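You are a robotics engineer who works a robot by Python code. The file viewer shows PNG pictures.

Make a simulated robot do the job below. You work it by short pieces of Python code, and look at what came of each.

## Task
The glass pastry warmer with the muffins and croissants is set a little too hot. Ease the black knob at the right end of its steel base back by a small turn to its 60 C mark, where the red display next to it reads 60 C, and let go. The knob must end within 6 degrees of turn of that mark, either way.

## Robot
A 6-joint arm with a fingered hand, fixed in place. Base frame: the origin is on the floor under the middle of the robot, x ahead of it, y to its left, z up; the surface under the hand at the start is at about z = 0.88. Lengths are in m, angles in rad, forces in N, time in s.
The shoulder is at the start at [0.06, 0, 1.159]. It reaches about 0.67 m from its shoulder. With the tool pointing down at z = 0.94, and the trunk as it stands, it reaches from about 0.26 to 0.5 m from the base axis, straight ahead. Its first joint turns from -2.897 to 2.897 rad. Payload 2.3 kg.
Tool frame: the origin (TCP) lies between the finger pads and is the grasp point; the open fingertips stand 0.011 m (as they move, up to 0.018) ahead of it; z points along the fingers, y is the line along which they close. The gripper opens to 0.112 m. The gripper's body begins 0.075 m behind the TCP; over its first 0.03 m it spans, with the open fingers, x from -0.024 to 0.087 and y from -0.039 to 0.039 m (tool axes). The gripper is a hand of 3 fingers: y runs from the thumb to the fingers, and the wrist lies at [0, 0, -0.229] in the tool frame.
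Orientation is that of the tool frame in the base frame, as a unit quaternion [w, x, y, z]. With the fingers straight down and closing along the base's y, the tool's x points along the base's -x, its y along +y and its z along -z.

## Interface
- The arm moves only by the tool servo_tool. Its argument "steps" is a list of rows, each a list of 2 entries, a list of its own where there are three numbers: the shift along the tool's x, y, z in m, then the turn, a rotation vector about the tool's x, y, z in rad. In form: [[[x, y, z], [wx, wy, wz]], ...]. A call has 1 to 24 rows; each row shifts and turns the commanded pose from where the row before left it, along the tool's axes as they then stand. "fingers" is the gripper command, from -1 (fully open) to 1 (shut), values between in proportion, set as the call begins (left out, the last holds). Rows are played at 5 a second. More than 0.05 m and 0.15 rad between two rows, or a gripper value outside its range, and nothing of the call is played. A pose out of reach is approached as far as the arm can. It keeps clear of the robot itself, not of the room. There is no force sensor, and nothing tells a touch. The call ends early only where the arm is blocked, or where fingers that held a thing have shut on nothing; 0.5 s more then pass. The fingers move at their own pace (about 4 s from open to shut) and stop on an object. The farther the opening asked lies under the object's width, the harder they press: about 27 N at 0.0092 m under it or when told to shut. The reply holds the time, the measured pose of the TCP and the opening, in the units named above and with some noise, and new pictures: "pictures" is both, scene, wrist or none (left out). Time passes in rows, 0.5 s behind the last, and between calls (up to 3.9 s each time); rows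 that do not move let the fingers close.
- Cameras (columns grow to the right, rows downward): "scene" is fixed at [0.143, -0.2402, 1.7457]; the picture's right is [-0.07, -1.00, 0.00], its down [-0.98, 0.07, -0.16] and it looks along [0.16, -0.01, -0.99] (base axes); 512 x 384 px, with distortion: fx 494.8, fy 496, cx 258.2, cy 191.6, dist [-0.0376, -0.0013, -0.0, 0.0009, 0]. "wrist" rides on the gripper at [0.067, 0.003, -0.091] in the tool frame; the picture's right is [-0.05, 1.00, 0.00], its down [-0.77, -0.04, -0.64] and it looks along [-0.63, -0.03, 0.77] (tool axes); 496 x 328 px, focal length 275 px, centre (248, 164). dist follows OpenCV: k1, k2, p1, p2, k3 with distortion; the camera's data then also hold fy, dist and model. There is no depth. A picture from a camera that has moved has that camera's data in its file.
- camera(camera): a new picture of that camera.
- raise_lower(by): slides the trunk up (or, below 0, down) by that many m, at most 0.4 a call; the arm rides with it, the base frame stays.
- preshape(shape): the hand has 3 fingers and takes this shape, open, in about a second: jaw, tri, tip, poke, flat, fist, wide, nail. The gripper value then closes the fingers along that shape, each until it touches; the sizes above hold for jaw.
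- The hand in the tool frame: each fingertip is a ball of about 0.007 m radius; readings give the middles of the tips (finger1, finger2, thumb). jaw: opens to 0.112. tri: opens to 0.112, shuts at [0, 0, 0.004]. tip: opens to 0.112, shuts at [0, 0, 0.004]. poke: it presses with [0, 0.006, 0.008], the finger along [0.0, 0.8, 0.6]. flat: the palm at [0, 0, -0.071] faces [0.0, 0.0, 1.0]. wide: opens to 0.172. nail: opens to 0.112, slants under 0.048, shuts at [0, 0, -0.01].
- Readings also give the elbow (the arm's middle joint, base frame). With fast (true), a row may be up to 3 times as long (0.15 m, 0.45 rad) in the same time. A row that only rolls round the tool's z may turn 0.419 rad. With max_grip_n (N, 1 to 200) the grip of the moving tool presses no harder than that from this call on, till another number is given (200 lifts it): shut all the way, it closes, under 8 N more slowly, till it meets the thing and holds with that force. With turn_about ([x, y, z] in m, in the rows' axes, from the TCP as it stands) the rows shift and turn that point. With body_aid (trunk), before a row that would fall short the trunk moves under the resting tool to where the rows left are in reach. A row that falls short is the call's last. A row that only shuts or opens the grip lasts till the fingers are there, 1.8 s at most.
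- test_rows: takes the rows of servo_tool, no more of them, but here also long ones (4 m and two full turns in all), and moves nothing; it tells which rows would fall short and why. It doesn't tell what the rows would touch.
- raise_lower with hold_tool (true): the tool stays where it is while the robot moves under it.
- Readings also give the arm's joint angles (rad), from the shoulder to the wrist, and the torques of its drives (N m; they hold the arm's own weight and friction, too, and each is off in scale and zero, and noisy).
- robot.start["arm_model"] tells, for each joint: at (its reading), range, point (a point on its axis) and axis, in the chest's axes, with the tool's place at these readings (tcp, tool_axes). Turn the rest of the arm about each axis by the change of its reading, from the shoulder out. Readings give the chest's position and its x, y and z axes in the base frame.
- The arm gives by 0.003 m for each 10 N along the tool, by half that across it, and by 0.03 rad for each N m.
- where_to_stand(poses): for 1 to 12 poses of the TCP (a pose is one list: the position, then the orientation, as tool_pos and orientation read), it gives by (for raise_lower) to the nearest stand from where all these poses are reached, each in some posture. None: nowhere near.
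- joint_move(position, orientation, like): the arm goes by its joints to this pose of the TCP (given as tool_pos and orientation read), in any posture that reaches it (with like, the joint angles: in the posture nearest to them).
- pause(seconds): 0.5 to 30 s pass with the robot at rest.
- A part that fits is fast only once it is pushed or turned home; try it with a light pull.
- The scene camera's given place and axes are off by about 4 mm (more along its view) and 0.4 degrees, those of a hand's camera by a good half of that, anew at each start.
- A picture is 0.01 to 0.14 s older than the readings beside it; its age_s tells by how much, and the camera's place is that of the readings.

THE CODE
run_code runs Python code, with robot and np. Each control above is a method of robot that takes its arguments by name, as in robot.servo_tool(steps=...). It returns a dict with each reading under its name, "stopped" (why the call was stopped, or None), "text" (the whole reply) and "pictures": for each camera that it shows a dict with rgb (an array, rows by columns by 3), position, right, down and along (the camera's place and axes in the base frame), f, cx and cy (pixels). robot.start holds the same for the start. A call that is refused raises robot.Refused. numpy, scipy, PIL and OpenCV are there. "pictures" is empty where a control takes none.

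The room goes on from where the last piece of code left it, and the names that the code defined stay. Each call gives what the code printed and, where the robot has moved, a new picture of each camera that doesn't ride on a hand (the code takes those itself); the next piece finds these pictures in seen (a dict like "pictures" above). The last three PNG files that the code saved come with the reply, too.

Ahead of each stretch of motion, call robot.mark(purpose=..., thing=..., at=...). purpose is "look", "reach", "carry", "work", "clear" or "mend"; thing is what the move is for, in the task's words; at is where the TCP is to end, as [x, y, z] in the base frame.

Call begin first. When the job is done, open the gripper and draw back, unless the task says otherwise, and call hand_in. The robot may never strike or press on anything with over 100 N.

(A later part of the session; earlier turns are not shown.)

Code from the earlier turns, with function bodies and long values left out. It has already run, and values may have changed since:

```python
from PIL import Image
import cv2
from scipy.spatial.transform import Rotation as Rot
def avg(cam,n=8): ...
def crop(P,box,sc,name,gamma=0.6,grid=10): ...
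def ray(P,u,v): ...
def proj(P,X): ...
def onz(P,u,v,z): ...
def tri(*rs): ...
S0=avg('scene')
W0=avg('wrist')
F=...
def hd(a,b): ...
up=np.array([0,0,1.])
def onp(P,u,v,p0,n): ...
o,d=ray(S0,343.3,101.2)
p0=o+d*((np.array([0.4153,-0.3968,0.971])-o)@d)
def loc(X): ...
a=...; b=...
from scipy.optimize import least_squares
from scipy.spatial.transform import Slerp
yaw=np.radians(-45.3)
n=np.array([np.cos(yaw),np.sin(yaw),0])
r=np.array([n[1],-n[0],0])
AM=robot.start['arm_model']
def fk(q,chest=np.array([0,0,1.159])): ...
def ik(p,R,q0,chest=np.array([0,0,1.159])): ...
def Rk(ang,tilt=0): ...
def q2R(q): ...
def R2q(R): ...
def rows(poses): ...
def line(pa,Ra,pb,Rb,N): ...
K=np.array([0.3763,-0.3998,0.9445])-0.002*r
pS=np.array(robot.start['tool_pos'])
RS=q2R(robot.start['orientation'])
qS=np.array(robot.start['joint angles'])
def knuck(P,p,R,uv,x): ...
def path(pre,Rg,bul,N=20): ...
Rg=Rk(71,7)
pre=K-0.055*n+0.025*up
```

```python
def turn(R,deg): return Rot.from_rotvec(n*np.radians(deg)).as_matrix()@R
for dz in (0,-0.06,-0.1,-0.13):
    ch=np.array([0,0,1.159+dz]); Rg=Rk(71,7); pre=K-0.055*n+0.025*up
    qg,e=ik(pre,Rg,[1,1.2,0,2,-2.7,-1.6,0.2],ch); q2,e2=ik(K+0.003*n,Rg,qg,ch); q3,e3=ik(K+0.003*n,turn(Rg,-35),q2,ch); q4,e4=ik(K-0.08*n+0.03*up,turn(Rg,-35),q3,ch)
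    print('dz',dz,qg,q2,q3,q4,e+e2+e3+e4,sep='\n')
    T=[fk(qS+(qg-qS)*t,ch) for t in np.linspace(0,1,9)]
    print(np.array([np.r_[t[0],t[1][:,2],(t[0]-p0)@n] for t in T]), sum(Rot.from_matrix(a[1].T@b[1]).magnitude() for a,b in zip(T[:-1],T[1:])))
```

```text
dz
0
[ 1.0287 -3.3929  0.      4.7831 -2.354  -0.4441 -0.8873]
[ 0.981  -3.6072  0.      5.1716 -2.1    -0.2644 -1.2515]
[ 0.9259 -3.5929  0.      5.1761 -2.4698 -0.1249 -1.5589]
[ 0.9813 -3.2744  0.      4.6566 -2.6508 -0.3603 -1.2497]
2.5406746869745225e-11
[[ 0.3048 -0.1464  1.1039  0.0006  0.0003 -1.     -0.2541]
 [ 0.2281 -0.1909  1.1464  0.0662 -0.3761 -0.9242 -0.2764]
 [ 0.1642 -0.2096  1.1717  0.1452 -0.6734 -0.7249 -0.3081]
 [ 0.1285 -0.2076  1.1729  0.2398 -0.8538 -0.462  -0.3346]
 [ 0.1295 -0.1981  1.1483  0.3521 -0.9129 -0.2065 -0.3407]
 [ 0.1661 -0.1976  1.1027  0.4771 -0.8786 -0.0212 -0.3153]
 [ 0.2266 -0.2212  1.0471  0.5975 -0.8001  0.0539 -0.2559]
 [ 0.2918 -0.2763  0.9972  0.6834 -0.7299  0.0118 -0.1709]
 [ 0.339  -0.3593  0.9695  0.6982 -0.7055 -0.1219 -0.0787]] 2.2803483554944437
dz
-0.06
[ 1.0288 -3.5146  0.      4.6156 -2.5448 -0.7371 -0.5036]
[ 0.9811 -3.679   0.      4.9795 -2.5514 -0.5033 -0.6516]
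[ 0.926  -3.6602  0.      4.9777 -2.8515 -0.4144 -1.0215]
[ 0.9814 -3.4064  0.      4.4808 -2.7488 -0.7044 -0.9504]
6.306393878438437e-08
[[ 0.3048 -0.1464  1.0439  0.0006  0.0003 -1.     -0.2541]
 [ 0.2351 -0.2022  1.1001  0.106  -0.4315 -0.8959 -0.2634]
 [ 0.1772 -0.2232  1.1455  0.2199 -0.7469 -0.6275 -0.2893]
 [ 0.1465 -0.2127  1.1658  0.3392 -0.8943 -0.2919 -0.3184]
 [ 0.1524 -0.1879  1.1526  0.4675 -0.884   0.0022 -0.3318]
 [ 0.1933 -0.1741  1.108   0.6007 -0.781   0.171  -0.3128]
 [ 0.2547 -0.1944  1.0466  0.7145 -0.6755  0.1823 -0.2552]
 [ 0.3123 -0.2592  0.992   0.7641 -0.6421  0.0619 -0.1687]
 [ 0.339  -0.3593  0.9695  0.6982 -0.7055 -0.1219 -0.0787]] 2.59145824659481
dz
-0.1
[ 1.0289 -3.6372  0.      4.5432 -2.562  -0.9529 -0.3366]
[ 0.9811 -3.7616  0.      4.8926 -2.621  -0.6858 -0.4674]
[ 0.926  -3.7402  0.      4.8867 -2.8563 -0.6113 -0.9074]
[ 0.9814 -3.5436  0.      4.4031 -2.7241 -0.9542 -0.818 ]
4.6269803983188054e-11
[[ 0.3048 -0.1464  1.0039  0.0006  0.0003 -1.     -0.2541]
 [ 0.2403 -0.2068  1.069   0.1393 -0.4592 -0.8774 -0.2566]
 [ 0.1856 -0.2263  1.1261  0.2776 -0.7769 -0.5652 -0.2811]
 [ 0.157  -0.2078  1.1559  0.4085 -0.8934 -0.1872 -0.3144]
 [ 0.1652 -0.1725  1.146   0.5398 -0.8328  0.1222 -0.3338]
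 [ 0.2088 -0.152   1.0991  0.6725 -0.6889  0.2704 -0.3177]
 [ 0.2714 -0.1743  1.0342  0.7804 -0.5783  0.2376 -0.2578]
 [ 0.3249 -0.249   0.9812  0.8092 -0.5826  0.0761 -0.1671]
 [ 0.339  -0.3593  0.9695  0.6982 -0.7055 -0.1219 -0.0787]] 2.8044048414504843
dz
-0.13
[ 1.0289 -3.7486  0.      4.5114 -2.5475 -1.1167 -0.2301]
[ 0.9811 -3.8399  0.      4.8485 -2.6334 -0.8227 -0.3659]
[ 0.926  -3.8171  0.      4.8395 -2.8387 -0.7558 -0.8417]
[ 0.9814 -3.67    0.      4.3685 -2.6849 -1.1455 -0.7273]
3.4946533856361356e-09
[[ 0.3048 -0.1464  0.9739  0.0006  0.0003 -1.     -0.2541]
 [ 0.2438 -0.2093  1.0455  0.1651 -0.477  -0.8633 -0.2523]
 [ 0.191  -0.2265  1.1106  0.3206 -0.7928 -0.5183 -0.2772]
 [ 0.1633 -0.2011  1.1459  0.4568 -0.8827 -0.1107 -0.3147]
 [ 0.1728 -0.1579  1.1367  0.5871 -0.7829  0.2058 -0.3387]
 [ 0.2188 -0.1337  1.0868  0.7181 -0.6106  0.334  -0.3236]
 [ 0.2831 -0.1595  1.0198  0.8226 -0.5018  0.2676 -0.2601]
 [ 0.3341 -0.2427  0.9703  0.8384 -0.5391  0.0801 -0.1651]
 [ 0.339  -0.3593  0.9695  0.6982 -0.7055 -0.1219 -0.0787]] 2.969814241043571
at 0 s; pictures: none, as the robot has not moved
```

```python
def ik(p,R,q0,chest=np.array([0,0,1.159])):
    idx=[0,1,3,4,5,6]; x0=np.array(q0,float)[idx]
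    def f(x):
        q=np.zeros(7); q[idx]=x; P,RR,_=fk(q,chest); return np.r_[P-0.229*RR[:,2]-(p-0.229*R[:,2]),0.1*Rot.from_matrix(RR.T@R).as_rotvec()]
    s=least_squares(f,x0,bounds=(x0-[1,1,1,1.5,1.3,4],x0+[1,1,1,1.5,1.3,4])); q=np.zeros(7); q[idx]=s.x; return q,np.linalg.norm(s.fun)
for dz in (0,-0.1,-0.15,-0.2,-0.25):
    ch=np.array([0,0,1.159+dz]); Rg=Rk(71,7); pre=K-0.055*n+0.025*up
    qg,e=ik(pre,Rg,[1,1.0,0,2,-2.7,-1.35,0.2],ch); q2,e2=ik(K+0.003*n,Rg,qg,ch); q3,e3=ik(K+0.003*n,turn(Rg,-35),q2,ch); q4,e4=ik(K-0.08*n+0.03*up,turn(Rg,-35),q3,ch)
    print('dz',dz,qg,q2,q3,q4,e+e2+e3+e4,sep='\n')
    T=[fk(qS+(qg-qS)*t,ch) for t in np.linspace(0,1,9)]
    print(np.array([np.r_[t[0],t[1][:,2],(t[0]-p0)@n] for t in T]), sum(Rot.from_matrix(a[1].T@b[1]).magnitude() for a,b in zip(T[:-1],T[1:])))
Rg=Rk(71,7)
print(robot.where_to_stand(poses=[list(map(float,np.r_[p,R2q(R)])) for p,R in [(pre,Rg),(K+0.003*n,Rg),(K+0.003*n,turn(Rg,-35))]])['text'])
```

```text
dz
0
[ 1.152   1.1913  0.      1.9    -1.2    -0.9121 -2.653 ]
[ 0.9814  1.3575  0.      1.6547  0.2709 -1.5768 -2.9818]
[ 0.9263  1.376   0.      1.6504  0.4178 -1.6212 -3.5957]
[ 0.9818  1.2197  0.      2.17    0.6122 -2.1285 -3.3838]
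0.12004045901630023
[[ 0.3048 -0.1464  1.1039  0.0006  0.0003 -1.     -0.2541]
 [ 0.3042 -0.2189  1.0673 -0.013  -0.1922 -0.9813 -0.203 ]
 [ 0.3042 -0.2775  1.0338  0.0087 -0.3355 -0.942  -0.1613]
 [ 0.3073 -0.3185  0.999   0.0738 -0.4185 -0.9052 -0.13  ]
 [ 0.3133 -0.3386  0.9606  0.1776 -0.4324 -0.884  -0.1115]
 [ 0.3204 -0.3357  0.9202  0.3068 -0.3724 -0.8759 -0.1086]
 [ 0.3261 -0.3099  0.8826  0.4451 -0.2409 -0.8625 -0.1229]
 [ 0.3285 -0.2637  0.8552  0.5772 -0.0514 -0.815  -0.1541]
 [ 0.3259 -0.2035  0.8453  0.6899  0.1688 -0.7039 -0.1987]] 2.0334077103764967
dz
-0.1
[ 1.1156  0.6841  0.      2.1684 -1.2    -0.7309 -2.4808]
[ 0.9814  0.945   0.      1.9338  0.1986 -1.4103 -3.0178]
[ 0.9263  0.9609  0.      1.9398  0.3521 -1.4602 -3.6501]
[ 0.9818  0.7326  0.      2.4234  0.4387 -1.7933 -3.53  ]
0.10379558185262719
[[ 0.3048 -0.1464  1.0039  0.0006  0.0003 -1.     -0.2541]
 [ 0.2985 -0.2119  0.9794 -0.0014 -0.1948 -0.9808 -0.212 ]
 [ 0.2944 -0.2659  0.9607  0.0244 -0.3483 -0.9371 -0.1765]
 [ 0.2948 -0.3053  0.9435  0.0861 -0.4499 -0.8889 -0.1482]
 [ 0.2999 -0.3281  0.9247  0.1817 -0.4923 -0.8513 -0.1284]
 [ 0.3081 -0.3328  0.9034  0.3016 -0.4706 -0.8292 -0.1193]
 [ 0.3169 -0.3189  0.8814  0.4318 -0.384  -0.8161 -0.123 ]
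 [ 0.3236 -0.2875  0.8628  0.5576 -0.2373 -0.7955 -0.1406]
 [ 0.3259 -0.2414  0.8529  0.6656 -0.0435 -0.745  -0.1718]] 1.8179100998167208
dz
-0.15
[ 1.094   0.4519  0.      2.2229 -1.2    -0.6264 -2.3874]
[ 0.9814  0.7499  0.      1.997   0.1294 -1.2503 -3.0433]
[ 0.9263  0.7634  0.      2.0082  0.2903 -1.2992 -3.698 ]
[ 0.9818  0.4757  0.      2.4687  0.317  -1.517  -3.6203]
0.08919111490983618
[[ 0.3048 -0.1464  0.9539  0.0006  0.0003 -1.     -0.2541]
 [ 0.2975 -0.2095  0.9366  0.0094 -0.199  -0.9799 -0.2143]
 [ 0.2927 -0.2623  0.9261  0.0412 -0.3609 -0.9317 -0.1802]
 [ 0.2925 -0.3021  0.9184  0.1035 -0.4754 -0.8737 -0.1521]
 [ 0.2972 -0.3271  0.91    0.1961 -0.5357 -0.8213 -0.131 ]
 [ 0.3055 -0.3361  0.8992  0.3115 -0.5375 -0.7836 -0.1188]
 [ 0.3152 -0.3286  0.886   0.4378 -0.4794 -0.7606 -0.1173]
 [ 0.3234 -0.3049  0.8725  0.561  -0.3634 -0.7438 -0.1283]
 [ 0.3276 -0.2668  0.8623  0.6676 -0.1967 -0.7181 -0.1525]] 1.720796725416958
dz
-0.2
[ 1.0746  0.2579  0.      2.2227 -1.2    -0.5334 -2.3103]
[ 0.9814  0.5708  0.      2.0091  0.0403 -1.0527 -3.0612]
[ 0.9263  0.5806  0.      2.0255  0.2163 -1.0979 -3.7494]
[ 0.9818  0.2374  0.      2.4522  0.1895 -1.2021 -3.6955]
0.07142535737818625
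[[ 0.3048 -0.1464  0.9039  0.0006  0.0003 -1.     -0.2541]
 [ 0.2979 -0.2082  0.8939  0.0227 -0.2052 -0.9785 -0.215 ]
 [ 0.2934 -0.2607  0.8916  0.063  -0.3768 -0.9241 -0.1809]
 [ 0.2931 -0.3014  0.8933  0.128  -0.5046 -0.8538 -0.1521]
 [ 0.2975 -0.3287  0.8954  0.2188 -0.5818 -0.7833 -0.1297]
 [ 0.3057 -0.3414  0.8954  0.3304 -0.6048 -0.7246 -0.1149]
 [ 0.3158 -0.3393  0.8918  0.4529 -0.5724 -0.6836 -0.1093]
 [ 0.3251 -0.3227  0.885   0.5739 -0.4857 -0.6593 -0.1145]
 [ 0.331  -0.2924  0.8768  0.6804 -0.3492 -0.6443 -0.1319]] 1.6692785552290434
dz
-0.25
[ 1.0584  0.1113  0.      2.1699 -1.2    -0.4537 -2.2517]
[ 0.9814  0.4177  0.      1.9698 -0.074  -0.8314 -3.0566]
[ 0.9263  0.4229  0.      1.9913  0.1324 -0.8692 -3.7955]
[ 0.9819  0.0445  0.      2.3758  0.0565 -0.8824 -3.7395]
0.0519427675860356
[[ 0.3048 -0.1464  0.8539  0.0006  0.0003 -1.     -0.2541]
 [ 0.2995 -0.208   0.8508  0.0376 -0.2126 -0.9764 -0.2141]
 [ 0.2961 -0.2611  0.8565  0.0877 -0.3947 -0.9146 -0.1787]
 [ 0.2963 -0.3032  0.8676  0.1567 -0.5352 -0.83   -0.1487]
 [ 0.3005 -0.3325  0.8802  0.2463 -0.6273 -0.7388 -0.1248]
 [ 0.3083 -0.3484  0.8913  0.3536 -0.6675 -0.6553 -0.108 ]
 [ 0.3182 -0.3507  0.8983  0.4715 -0.6554 -0.59   -0.0995]
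 [ 0.328  -0.3397  0.9001  0.5897 -0.5929 -0.5483 -0.1004]
 [ 0.3352 -0.3163  0.8967  0.6963 -0.4839 -0.5301 -0.1119]] 1.667405649874262
by: 0.0
at 0 s; pictures: scene
```

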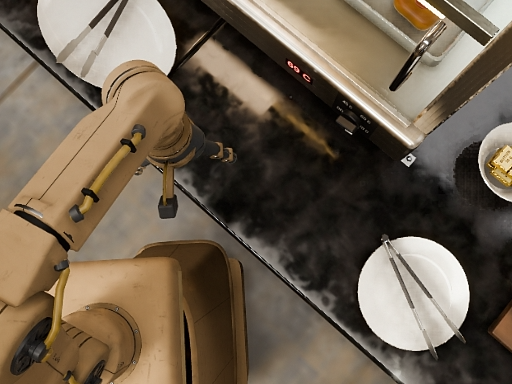

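```python
Rg=Rk(71,6); pre=K-0.05*n+0.018*up
sl=Slerp([0,1],Rot.from_matrix([RS,Rg]))
def pose(s,bul=-0.6):
    R=sl(s).as_matrix(); ax=np.cross(R[:,2],r); ax/=np.linalg.norm(ax)
    return pS+(pre-pS)*s, Rot.from_rotvec(ax*bul*np.sin(np.pi*s)).as_matrix()@R@Rot.from_rotvec([0,0,2*np.pi*s]).as_matrix()
ss=np.linspace(0,1,201); PP=[pose(s) for s in ss]
L=np.r_[0,np.cumsum([Rot.from_matrix(a[1].T@b[1]).magnitude() for a,b in zip(PP[:-1],PP[1:])])]; print(L[-1])
N=36
ps=[pose(np.interp(l,L,ss)) for l in np.linspace(0,L[-1],N+1)]
q=qS
for i,(p,R) in enumerate(ps):
    q,e=ik(p,R,q); cam=p+R@[0.087,0,-0.091]
    if i%2==0: print(i,q,round(e,4),p,R[:,2],cam)
rw=np.array(rows(ps)); print(np.linalg.norm(rw[:,1],axis=1).max())
print(robot.test_rows(steps=rows(ps[::2]+[(K+0.003*n,Rg),(K+0.003*n,turn(Rg,-40))]))['text'])
```

```text
5.087114725024065
0 [ 0.5348  0.1965  0.      1.7285 -0.4138  1.4403 -2.5169] 0.0 [ 0.304  -0.145   1.1035] [ 0.  0. -1.] [ 0.217  -0.1448  1.1945]
2 [ 0.5968  0.1621  0.      1.8132 -0.311   1.2834 -2.2743] 0.0 [ 0.3059 -0.156   1.0964] [ 0.0862 -0.0083 -0.9962] [ 0.2146 -0.132   1.1796]
4 [ 0.6654  0.1357  0.      1.8968 -0.1903  1.127  -2.0628] 0.0 [ 0.3079 -0.1673  1.0891] [ 0.1754 -0.0169 -0.9844] [ 0.2185 -0.1212  1.1648]
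6 [ 0.7388  0.1205  0.      1.9772 -0.0438  0.9756 -1.8914] 0.0 [ 0.31   -0.1788  1.0817] [ 0.2654 -0.027  -0.9638] [ 0.228  -0.1138  1.1517]
8 [ 0.8149  0.1197  0.      2.0521  0.1391  0.8361 -1.7725] 0.0 [ 0.3121 -0.1906  1.074 ] [ 0.354  -0.0394 -0.9344] [ 0.2415 -0.1109  1.1413]
10 [ 0.8904  0.1355  0.      2.1191  0.3701  0.7189 -1.7207] 0.0 [ 0.3142 -0.2027  1.0662] [ 0.4387 -0.0555 -0.8969] [ 0.2575 -0.1133  1.1344]
12 [ 0.962   0.1689  0.      2.1767  0.6539  0.6375 -1.7443] 0.0 [ 0.3164 -0.2151  1.0581] [ 0.5176 -0.0763 -0.8522] [ 0.2741 -0.1214  1.1308]
14 [ 1.0261  0.2191  0.      2.2237  0.9723  0.6047 -1.8284] 0.0 [ 0.3187 -0.2279  1.0499] [ 0.5885 -0.1032 -0.8019] [ 0.2894 -0.1352  1.13  ]
16 [ 1.0801  0.2838  0.      2.2603  1.2815  0.6249 -1.9283] 0.0 [ 0.321  -0.2408  1.0415] [ 0.6501 -0.1374 -0.7473] [ 0.302  -0.1542  1.1309]
18 [ 1.1223  0.3601  0.      2.2872  1.5429  0.6908 -1.999 ] 0.0 [ 0.3233 -0.2539  1.033 ] [ 0.7014 -0.1796 -0.6897] [ 0.3107 -0.1775  1.1322]
20 [ 1.1518  0.4454  0.      2.3053  1.7458  0.7914 -2.0227] 0.0 [ 0.3256 -0.267   1.0245] [ 0.7417 -0.2299 -0.63  ] [ 0.3145 -0.2037  1.1327]
22 [ 1.1687  0.5379  0.      2.3146  1.8971  0.9177 -2.0008] 0.0 [ 0.3279 -0.28    1.0161] [ 0.7709 -0.2875 -0.5685] [ 0.3129 -0.2313  1.1312]
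24 [ 1.1732  0.6367  0.      2.3138  2.0074  1.0632 -1.9402] 0.0 [ 0.3301 -0.2927  1.0079] [ 0.7888 -0.3504 -0.5051] [ 0.306  -0.2586  1.1266]
26 [ 1.1663  0.7405  0.      2.3005  2.0859  1.2215 -1.8464] 0.0 [ 0.3323 -0.3052  0.9998] [ 0.7958 -0.4162 -0.4399] [ 0.2943 -0.2841  1.118 ]
28 [ 1.1491  0.8477  0.      2.2723  2.1414  1.3849 -1.723 ] 0.0 [ 0.3345 -0.3173  0.992 ] [ 0.7924 -0.4825 -0.3732] [ 0.2792 -0.3066  1.1046]
30 [ 1.1236  0.9557  0.      2.227   2.1826  1.544  -1.5725] 0.0 [ 0.3366 -0.3291  0.9843] [ 0.7797 -0.5466 -0.3055] [ 0.2623 -0.3254  1.0859]
32 [ 1.0922  1.0619  0.      2.1637  2.2176  1.6897 -1.3962] 0.0 [ 0.3386 -0.3406  0.9769] [ 0.7588 -0.6065 -0.2376] [ 0.2458 -0.34    1.0619]
34 [ 1.0581  1.1647  0.      2.0826  2.2533  1.8137 -1.1954] 0.0 [ 0.3406 -0.3518  0.9696] [ 0.7314 -0.6603 -0.1703] [ 0.2318 -0.3509  1.033 ]
36 [ 1.0244  1.2633  0.      1.9846  2.2938  1.9104 -0.9718] 0.0 [ 0.3426 -0.3629  0.9625] [ 0.6995 -0.7069 -0.1045] [ 0.2225 -0.3585  1.0002]
0.14130730980772468
every row is in reach
fingertips at the last pose, as now bent (base frame): [[0.338, -0.441, 0.921], [0.345, -0.433, 0.904], [0.425, -0.37, 0.976]]
at 0 s; pictures: scene
```

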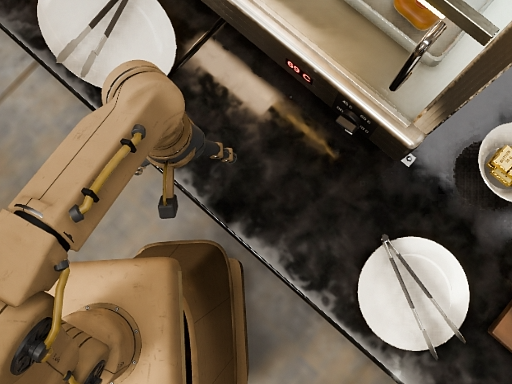

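```python
robot.mark(purpose='reach',thing='black knob of the pastry warmer',at=[float(v) for v in K+0.002*n])
rw=rows(ps)
r1=robot.servo_tool(steps=rw[:24],fingers=0.38,pictures='wrist'); print(r1['text'])
if r1['stopped'] is None and np.linalg.norm(np.array(r1['tool_pos'])-ps[24][0])<0.01:
    r2=robot.servo_tool(steps=rw[24:]); print(r2['text'])
W1=r1['pictures']['wrist']; W2=avg('wrist'); S2=avg('scene')
crop(W1,(0,0,496,328),3,'a.png',grid=20); crop(W2,(0,0,496,328),3,'b.png',grid=20); crop(S2,(180,20,450,260),4,'c.png',grid=20)
```

```text
t: 5.8
tool_pos: [0.3304, -0.2939, 1.0079]
orientation: [0.162, 0.864, -0.07, 0.471]
width: 0.0343
shape: jaw
fingertips: [[0.0101, 0.0241, 0.0038], [-0.0101, 0.0236, 0.004], [-0.0001, -0.0251, 0.0035]]
joint angles: [1.169, 0.644, 0.0, 2.299, 2.002, 1.059, -1.93]
joint torques: [-0.23, -4.89, 0.32, -1.16, 0.03, 0.39, 0.03]
elbow: [0.122, -0.1503, 1.3244]
joints allow a turn about the tool's z of: [4.887, -1.047]
trunk travel left (down, up): [-0.514, 0.076]
chest position: [-0.0012, 0.0014, 1.1589]
chest axes: [[1.0, 0.0, 0.0008], [0.0, 1.0, -0.0003], [-0.0008, 0.0003, 1.0]]
t: 8.6
tool_pos: [0.3435, -0.3633, 0.962]
orientation: [-0.151, 0.392, -0.629, 0.654]
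width: 0.0343
shape: jaw
fingertips: [[0.0101, 0.0241, 0.0038], [-0.0101, 0.0236, 0.004], [-0.0001, -0.0251, 0.0035]]
joint angles: [1.023, 1.269, 0.0, 1.967, 2.295, 1.899, -0.96]
joint torques: [-0.15, -6.3, 0.36, -0.43, 0.02, 0.35, -0.08]
elbow: [0.1782, -0.1925, 1.1973]
joints allow a turn about the tool's z of: [3.84, -1.92]
trunk travel left (down, up): [-0.514, 0.076]
chest position: [-0.0016, 0.0012, 1.1576]
chest axes: [[1.0, 0.0, 0.0006], [0.0, 1.0, -0.0001], [-0.0006, 0.0001, 1.0]]
at 9 s; pictures: scene, a.png, b.png, c.png
```

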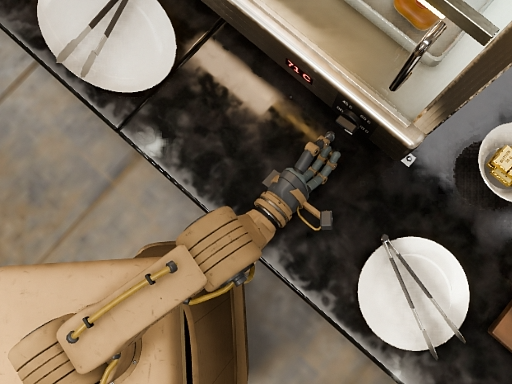

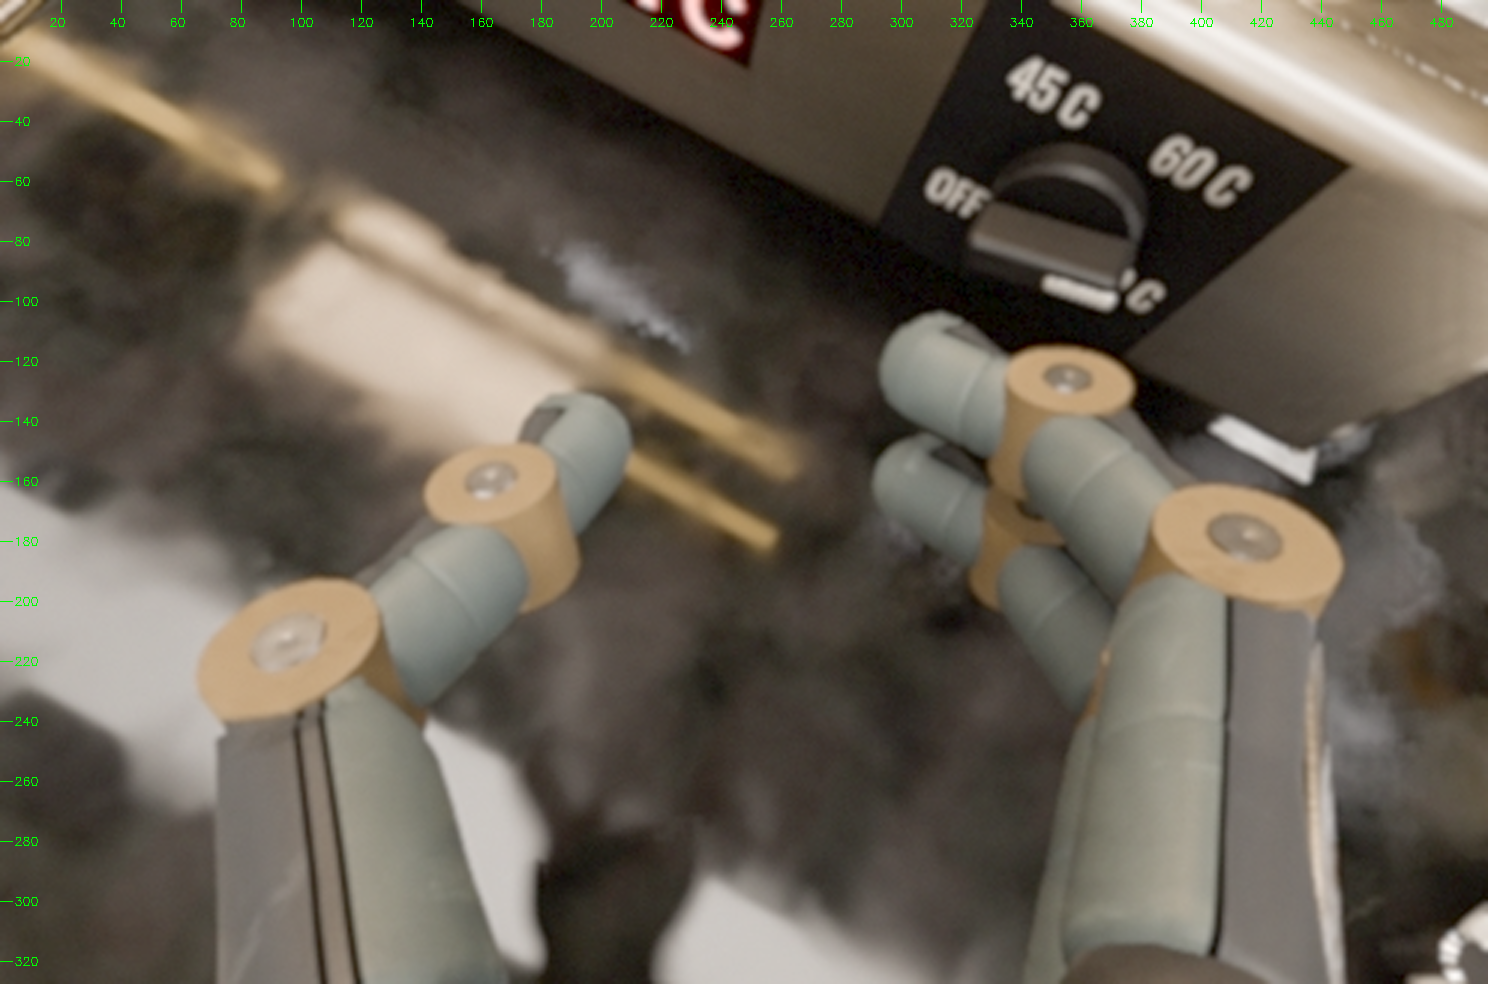

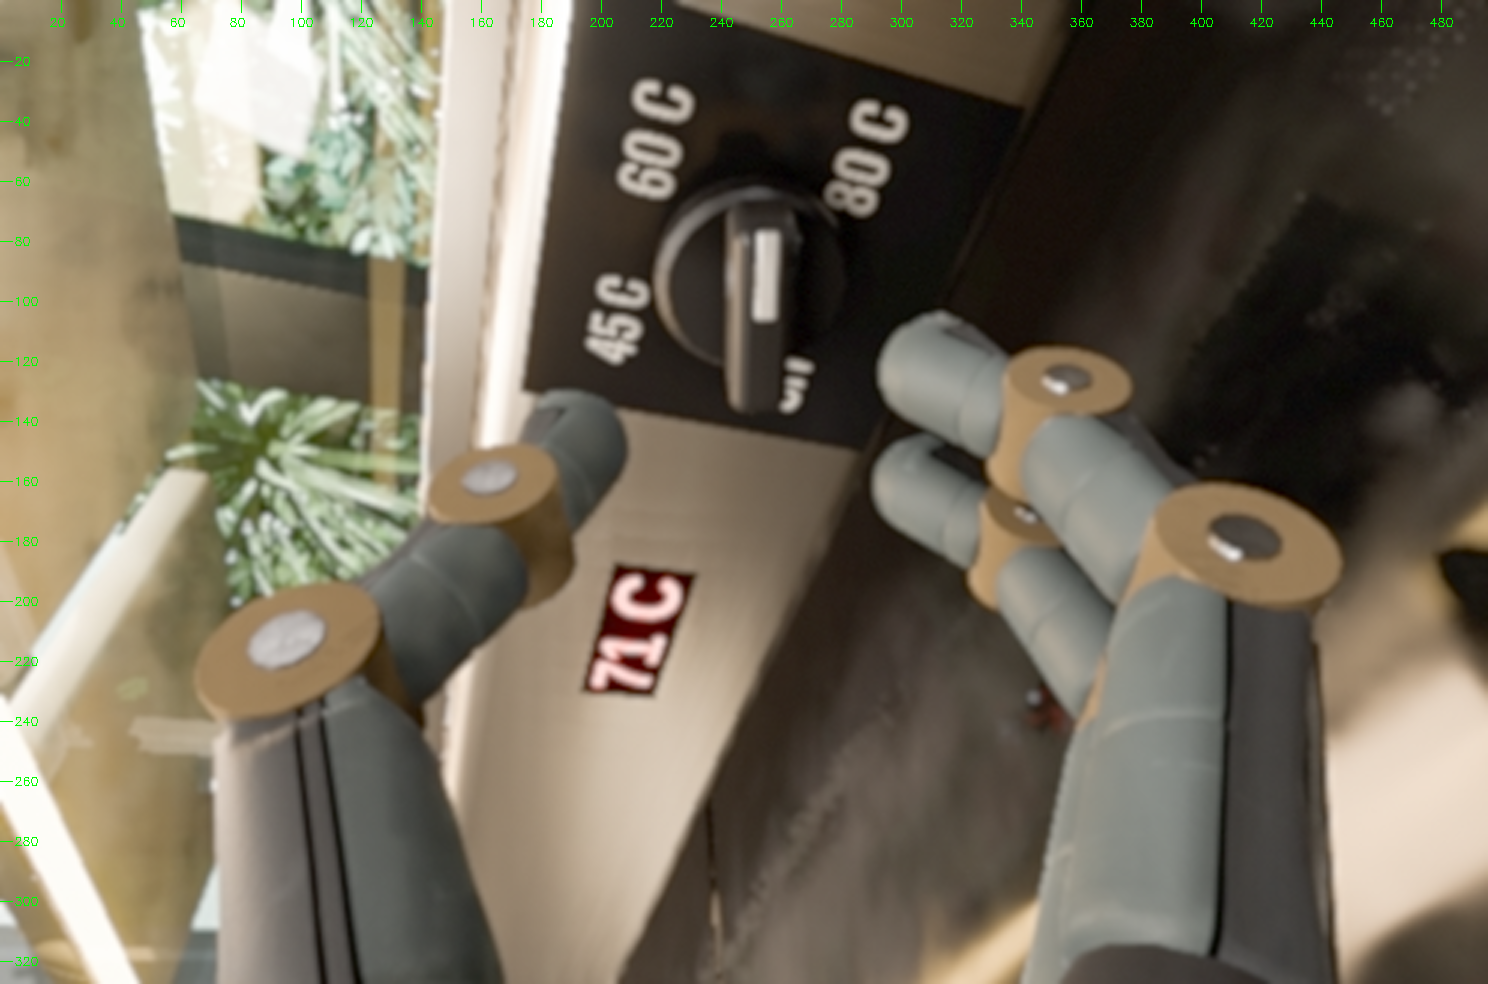

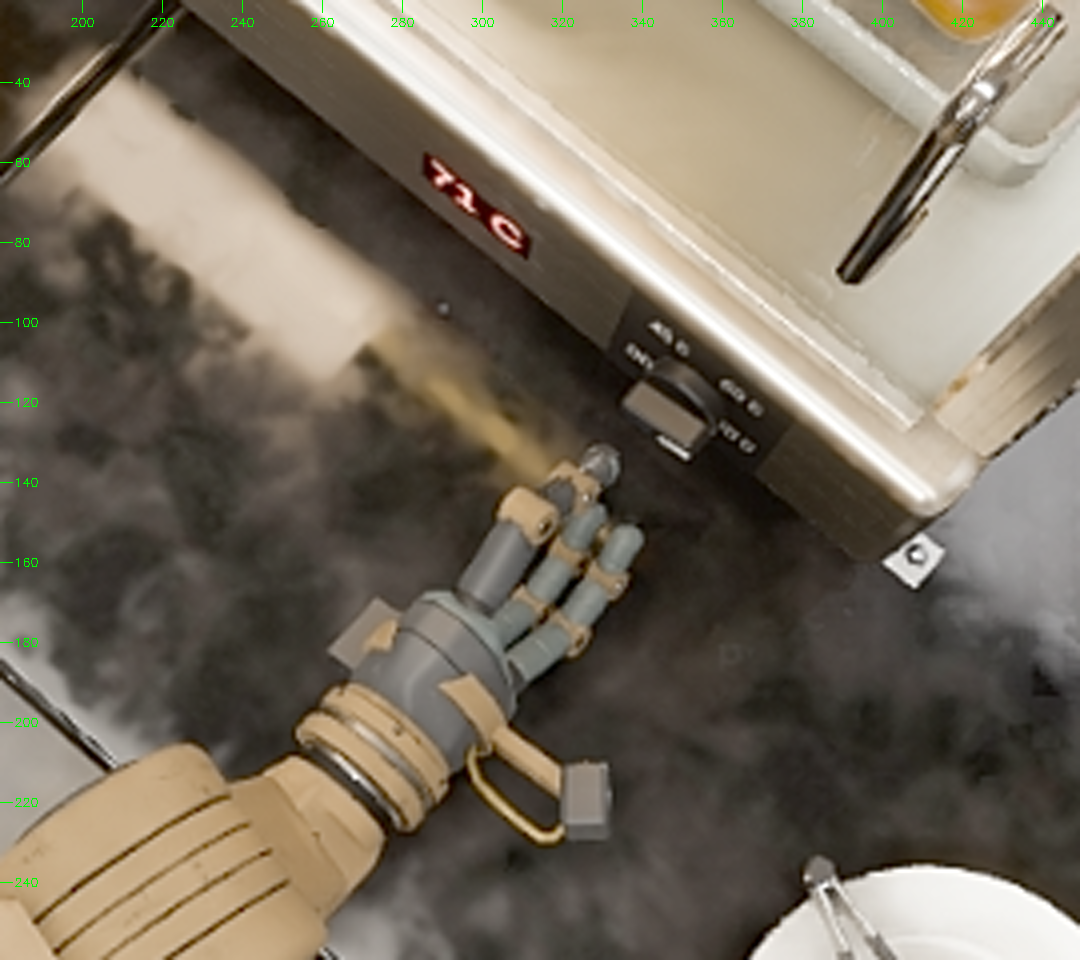

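```python
crop(W1,(280,0,460,130),8,'a.png',gamma=0.5); crop(W2,(165,0,350,160),7,'b.png',gamma=0.5); crop(W2,(205,45,300,145),12,'c.png',gamma=0.4)
for P in (W0,W1,W2): print({k:v for k,v in P.items() if k!='rgb'})
```

```text
{'position': array([ 0.2364, -0.1406,  1.1938]), 'right': array([ 0.0472,  0.9989, -0.0009]), 'down': array([ 0.7701, -0.0359,  0.6369]), 'along': array([ 0.6362, -0.0307, -0.7709]), 'f': 275.3, 'cx': 248.0, 'cy': 164.0, 'age_s': 0.082}
{'position': array([ 0.2946, -0.2625,  1.1105]), 'right': array([-0.3   , -0.938 ,  0.1733]), 'down': array([-0.9139,  0.2305, -0.3343]), 'along': array([ 0.2737, -0.2587, -0.9263]), 'f': 275.3, 'cx': 248.0, 'cy': 164.0, 'age_s': 0.108}
{'position': array([ 0.2359, -0.3449,  0.9903]), 'right': array([-0.2642, -0.1281, -0.956 ]), 'down': array([ 0.0603,  0.987 , -0.149 ]), 'along': array([ 0.9625, -0.0969, -0.253 ]), 'f': 275.3, 'cx': 248.0, 'cy': 164.0, 'age_s': 0.097}
at 9 s; pictures: a.png, b.png, c.png
```

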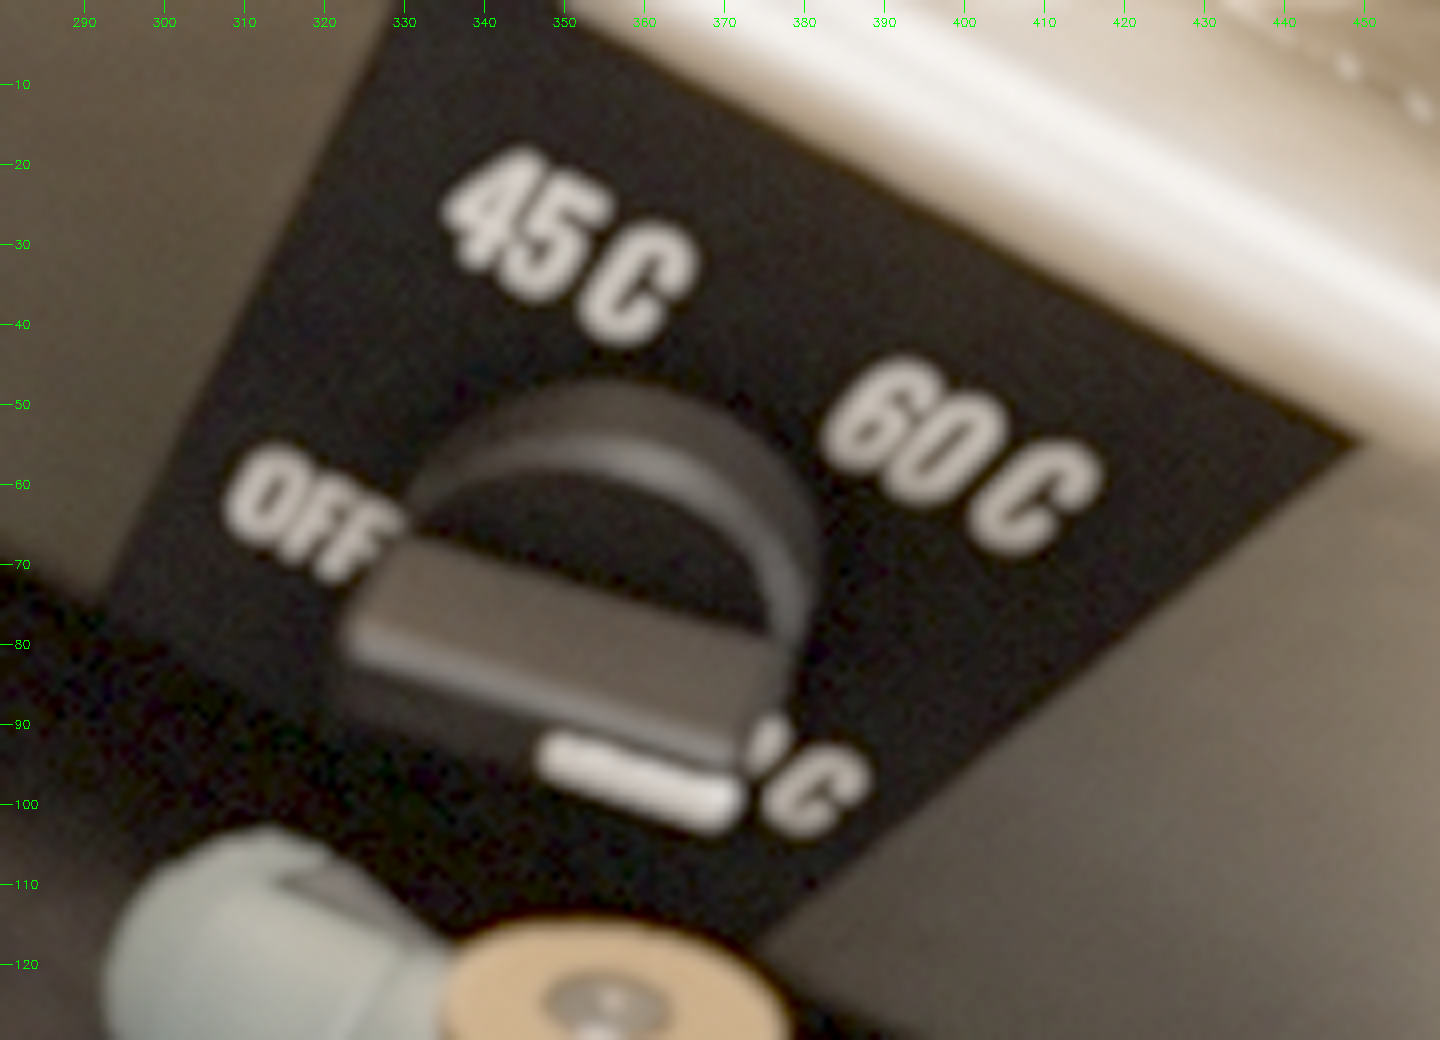

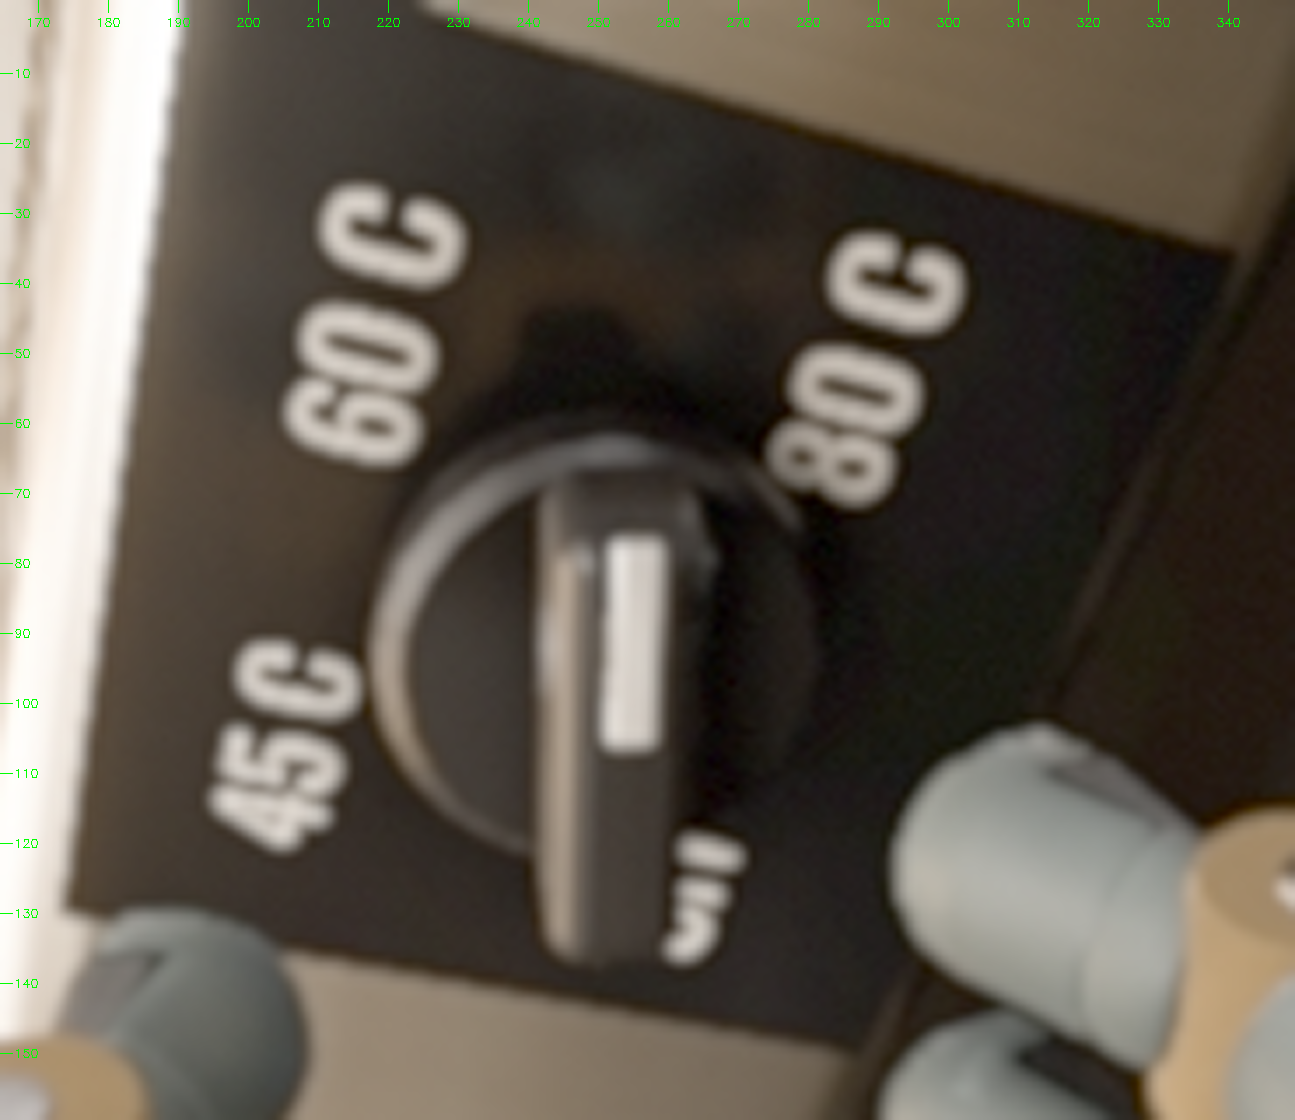

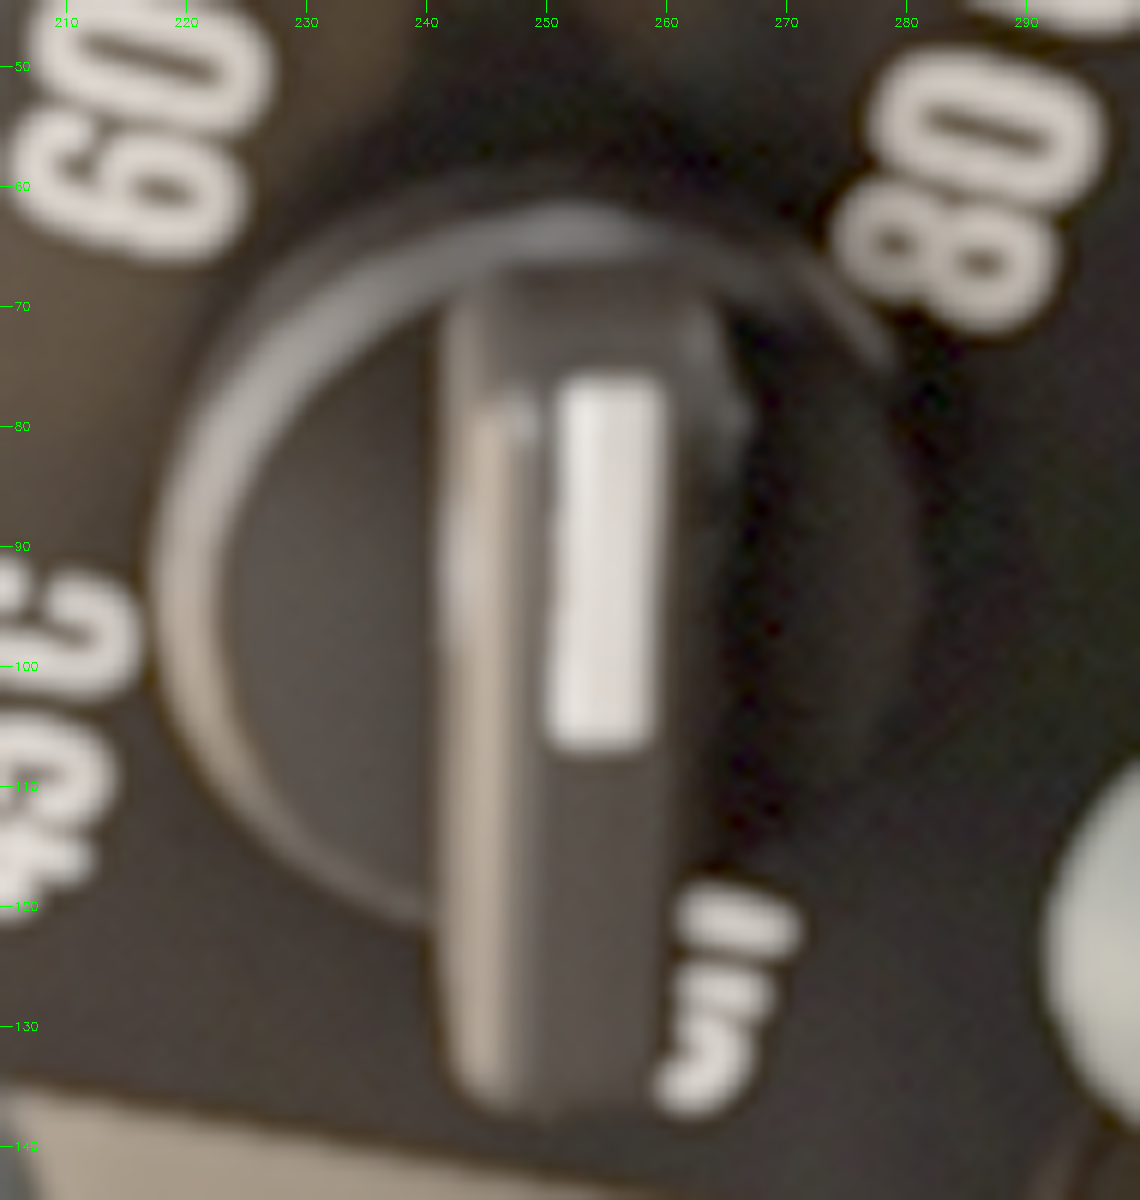

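```python
a1=lambda X,Y:(280+X/8-.5,Y/8-.5); a2=lambda X,Y:(165+X/7-.5,Y/7-.5)
V={'W0':W0,'W1':W1,'W2':W2,'S':S0}
O={'0':{'W1':a1(945,448),'W2':a2(368,349)},
'C60':{'W1':a1(1033,497),'W2':a2(392,237),'S':(368.2,121.6)},
'C45':{'W1':a1(637,283),'W2':a2(298,682),'S':(350.1,106.6),'W0':(5.3,166)},
'C80':{'W1':a1(815,790),'W2':a2(897,284),'S':(366.3,130.7)},
'5':{'W1':a1(555,240),'W2':a2(281,764),'W0':(13.7,170.5)},
'O':{'W1':a1(265,496),'S':(337.6,107.3),'W0':(46,152.7)},
'pBL':{'W1':a1(100,607),'W2':a2(860,1052),'W0':(67.5,144.5)},
'pBR':{'W1':a1(752,945),'W2':a2(1238,255),'S':(368,137.8)},
'pTL':{'W2':a2(65,912),'W0':(26,191)},
'pin':{'W1':a1(542,753),'W2':a2(630,750),'S':(344.4,129.1),'W0':(12.3,128.5)},
'pout':{'W1':a1(736,808),'W2':a2(638,540),'S':(351.8,133.8)},
'dC':{'W1':(237.5,6),'W2':(215,199),'S':(306.2,77.2)}}
names=list(O)
def corr(P,c):
    A=np.stack([P['right'],P['down'],P['along']],1); B=A@Rot.from_rotvec(c[3:]).as_matrix()
    Q=dict(P); Q['position']=P['position']+A@c[:3]; Q['right'],Q['down'],Q['along']=B.T; return Q
def views(x):
    return {'S':corr(S0,x[:6]),**{k:corr(V[k],x[6:12]+x[12+6*i:18+6*i]) for i,k in enumerate(['W0','W1','W2'])}}
sig=np.r_[[.004,.004,.006],[.007]*3,[.0025]*3,[.004]*3,np.tile([.0006]*3+[.002]*3,3)]
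p2=np.array(r2['tool_pos']); R2=q2R(r2['orientation'])
def res(x):
    vs=views(x); X=x[30:].reshape(-1,3); out=[x[:30]/sig]
    for i,k in enumerate(names):
        for v,uv in O[k].items(): out.append((proj(vs[v],X[i])[0]-uv)/(1.2 if k[:2] in('pB','pT','dC') else 0.5))
    return np.concatenate(out)
x0=np.r_[np.zeros(30),np.concatenate([tri(*[ray(V[v],*uv) for v,uv in O[k].items()])[0] for k in names])]
sol=least_squares(res,x0,x_scale=0.001); x=sol.x; print(sol.cost,x[:30].reshape(-1,6))
X3=dict(zip(names,x[30:].reshape(-1,3))); vs=views(x)
for k in names: print(k,X3[k],loc(X3[k]),loc(x0[30:].reshape(-1,3)[names.index(k)]))
im=crop(W2,(150,80,350,200),7,'a.png')
for P,col in ((W2,(255,0,0)),(vs['W2'],(0,255,0))):
    for t in r2['fingertips']:
        c=p2+R2@np.array(t); d=c-P['position']; d/=np.linalg.norm(d); e1=np.cross(d,up); e1/=np.linalg.norm(e1); e2=np.cross(d,e1)
        th=np.linspace(0,6.283,60)[:,None]; uv=proj(P,c+0.007*(np.cos(th)*e1+np.sin(th)*e2))
        cv2.polylines(im,[((uv-[150,80]+.5)*7).astype(np.int32)],True,col,1)
Image.fromarray(im).save('a.png')
```

```text
8.275724197789877 [[-0.003  -0.0022  0.0003  0.0033 -0.0065 -0.0041]
 [-0.0022 -0.     -0.0005  0.0008 -0.0021  0.0005]
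 [-0.0001  0.     -0.      0.     -0.0002 -0.0002]
 [-0.0001  0.0001 -0.      0.0002 -0.0007  0.0008]
 [ 0.     -0.0001  0.     -0.      0.0003 -0.0005]]
0 [ 0.3828 -0.4197  0.9801] [ 0.0343  0.9801 -0.0049] [ 0.0354  0.9787 -0.0036]
C60 [ 0.3767 -0.4257  0.9801] [ 0.0428  0.9801 -0.0051] [ 0.0471  0.9782 -0.0032]
C45 [ 0.4035 -0.3988  0.9802] [ 0.0049  0.9802 -0.0053] [ 0.0074  0.9774 -0.0028]
C80 [ 0.3724 -0.4306  0.9407] [ 0.0493  0.9407 -0.0045] [ 0.0537  0.9384 -0.0023]
5 [ 0.409  -0.3929  0.9803] [-0.0032  0.9803 -0.0056] [-0.0034  0.978  -0.0031]
O [ 0.4163 -0.3856  0.9412] [-0.0136  0.9412 -0.0057] [-0.0101  0.9325  0.002 ]
pBL [ 0.4242 -0.3787  0.9148] [-0.024   0.9148 -0.005 ] [-0.0245  0.9113 -0.0023]
pBR [ 0.3674 -0.4383  0.9141] [ 0.0583  0.9141 -0.0026] [ 0.0631  0.9115 -0.    ]
pTL [ 0.4236 -0.3784  0.9969] [-0.0238  0.9969 -0.0056] [-0.0259  0.9941 -0.003 ]
pin [ 0.3739 -0.3894  0.9569] [ 0.0193  0.9569 -0.0328] [ 0.0223  0.9535 -0.03  ]
pout [ 0.3629 -0.401   0.9614] [ 0.0352  0.9614 -0.0323] [ 0.0396  0.9595 -0.0306]
dC [ 0.4652 -0.3345  0.9562] [-0.0842  0.9562 -0.0076] [-0.0797  0.9554 -0.0065]
at 9 s; pictures: a.png
```

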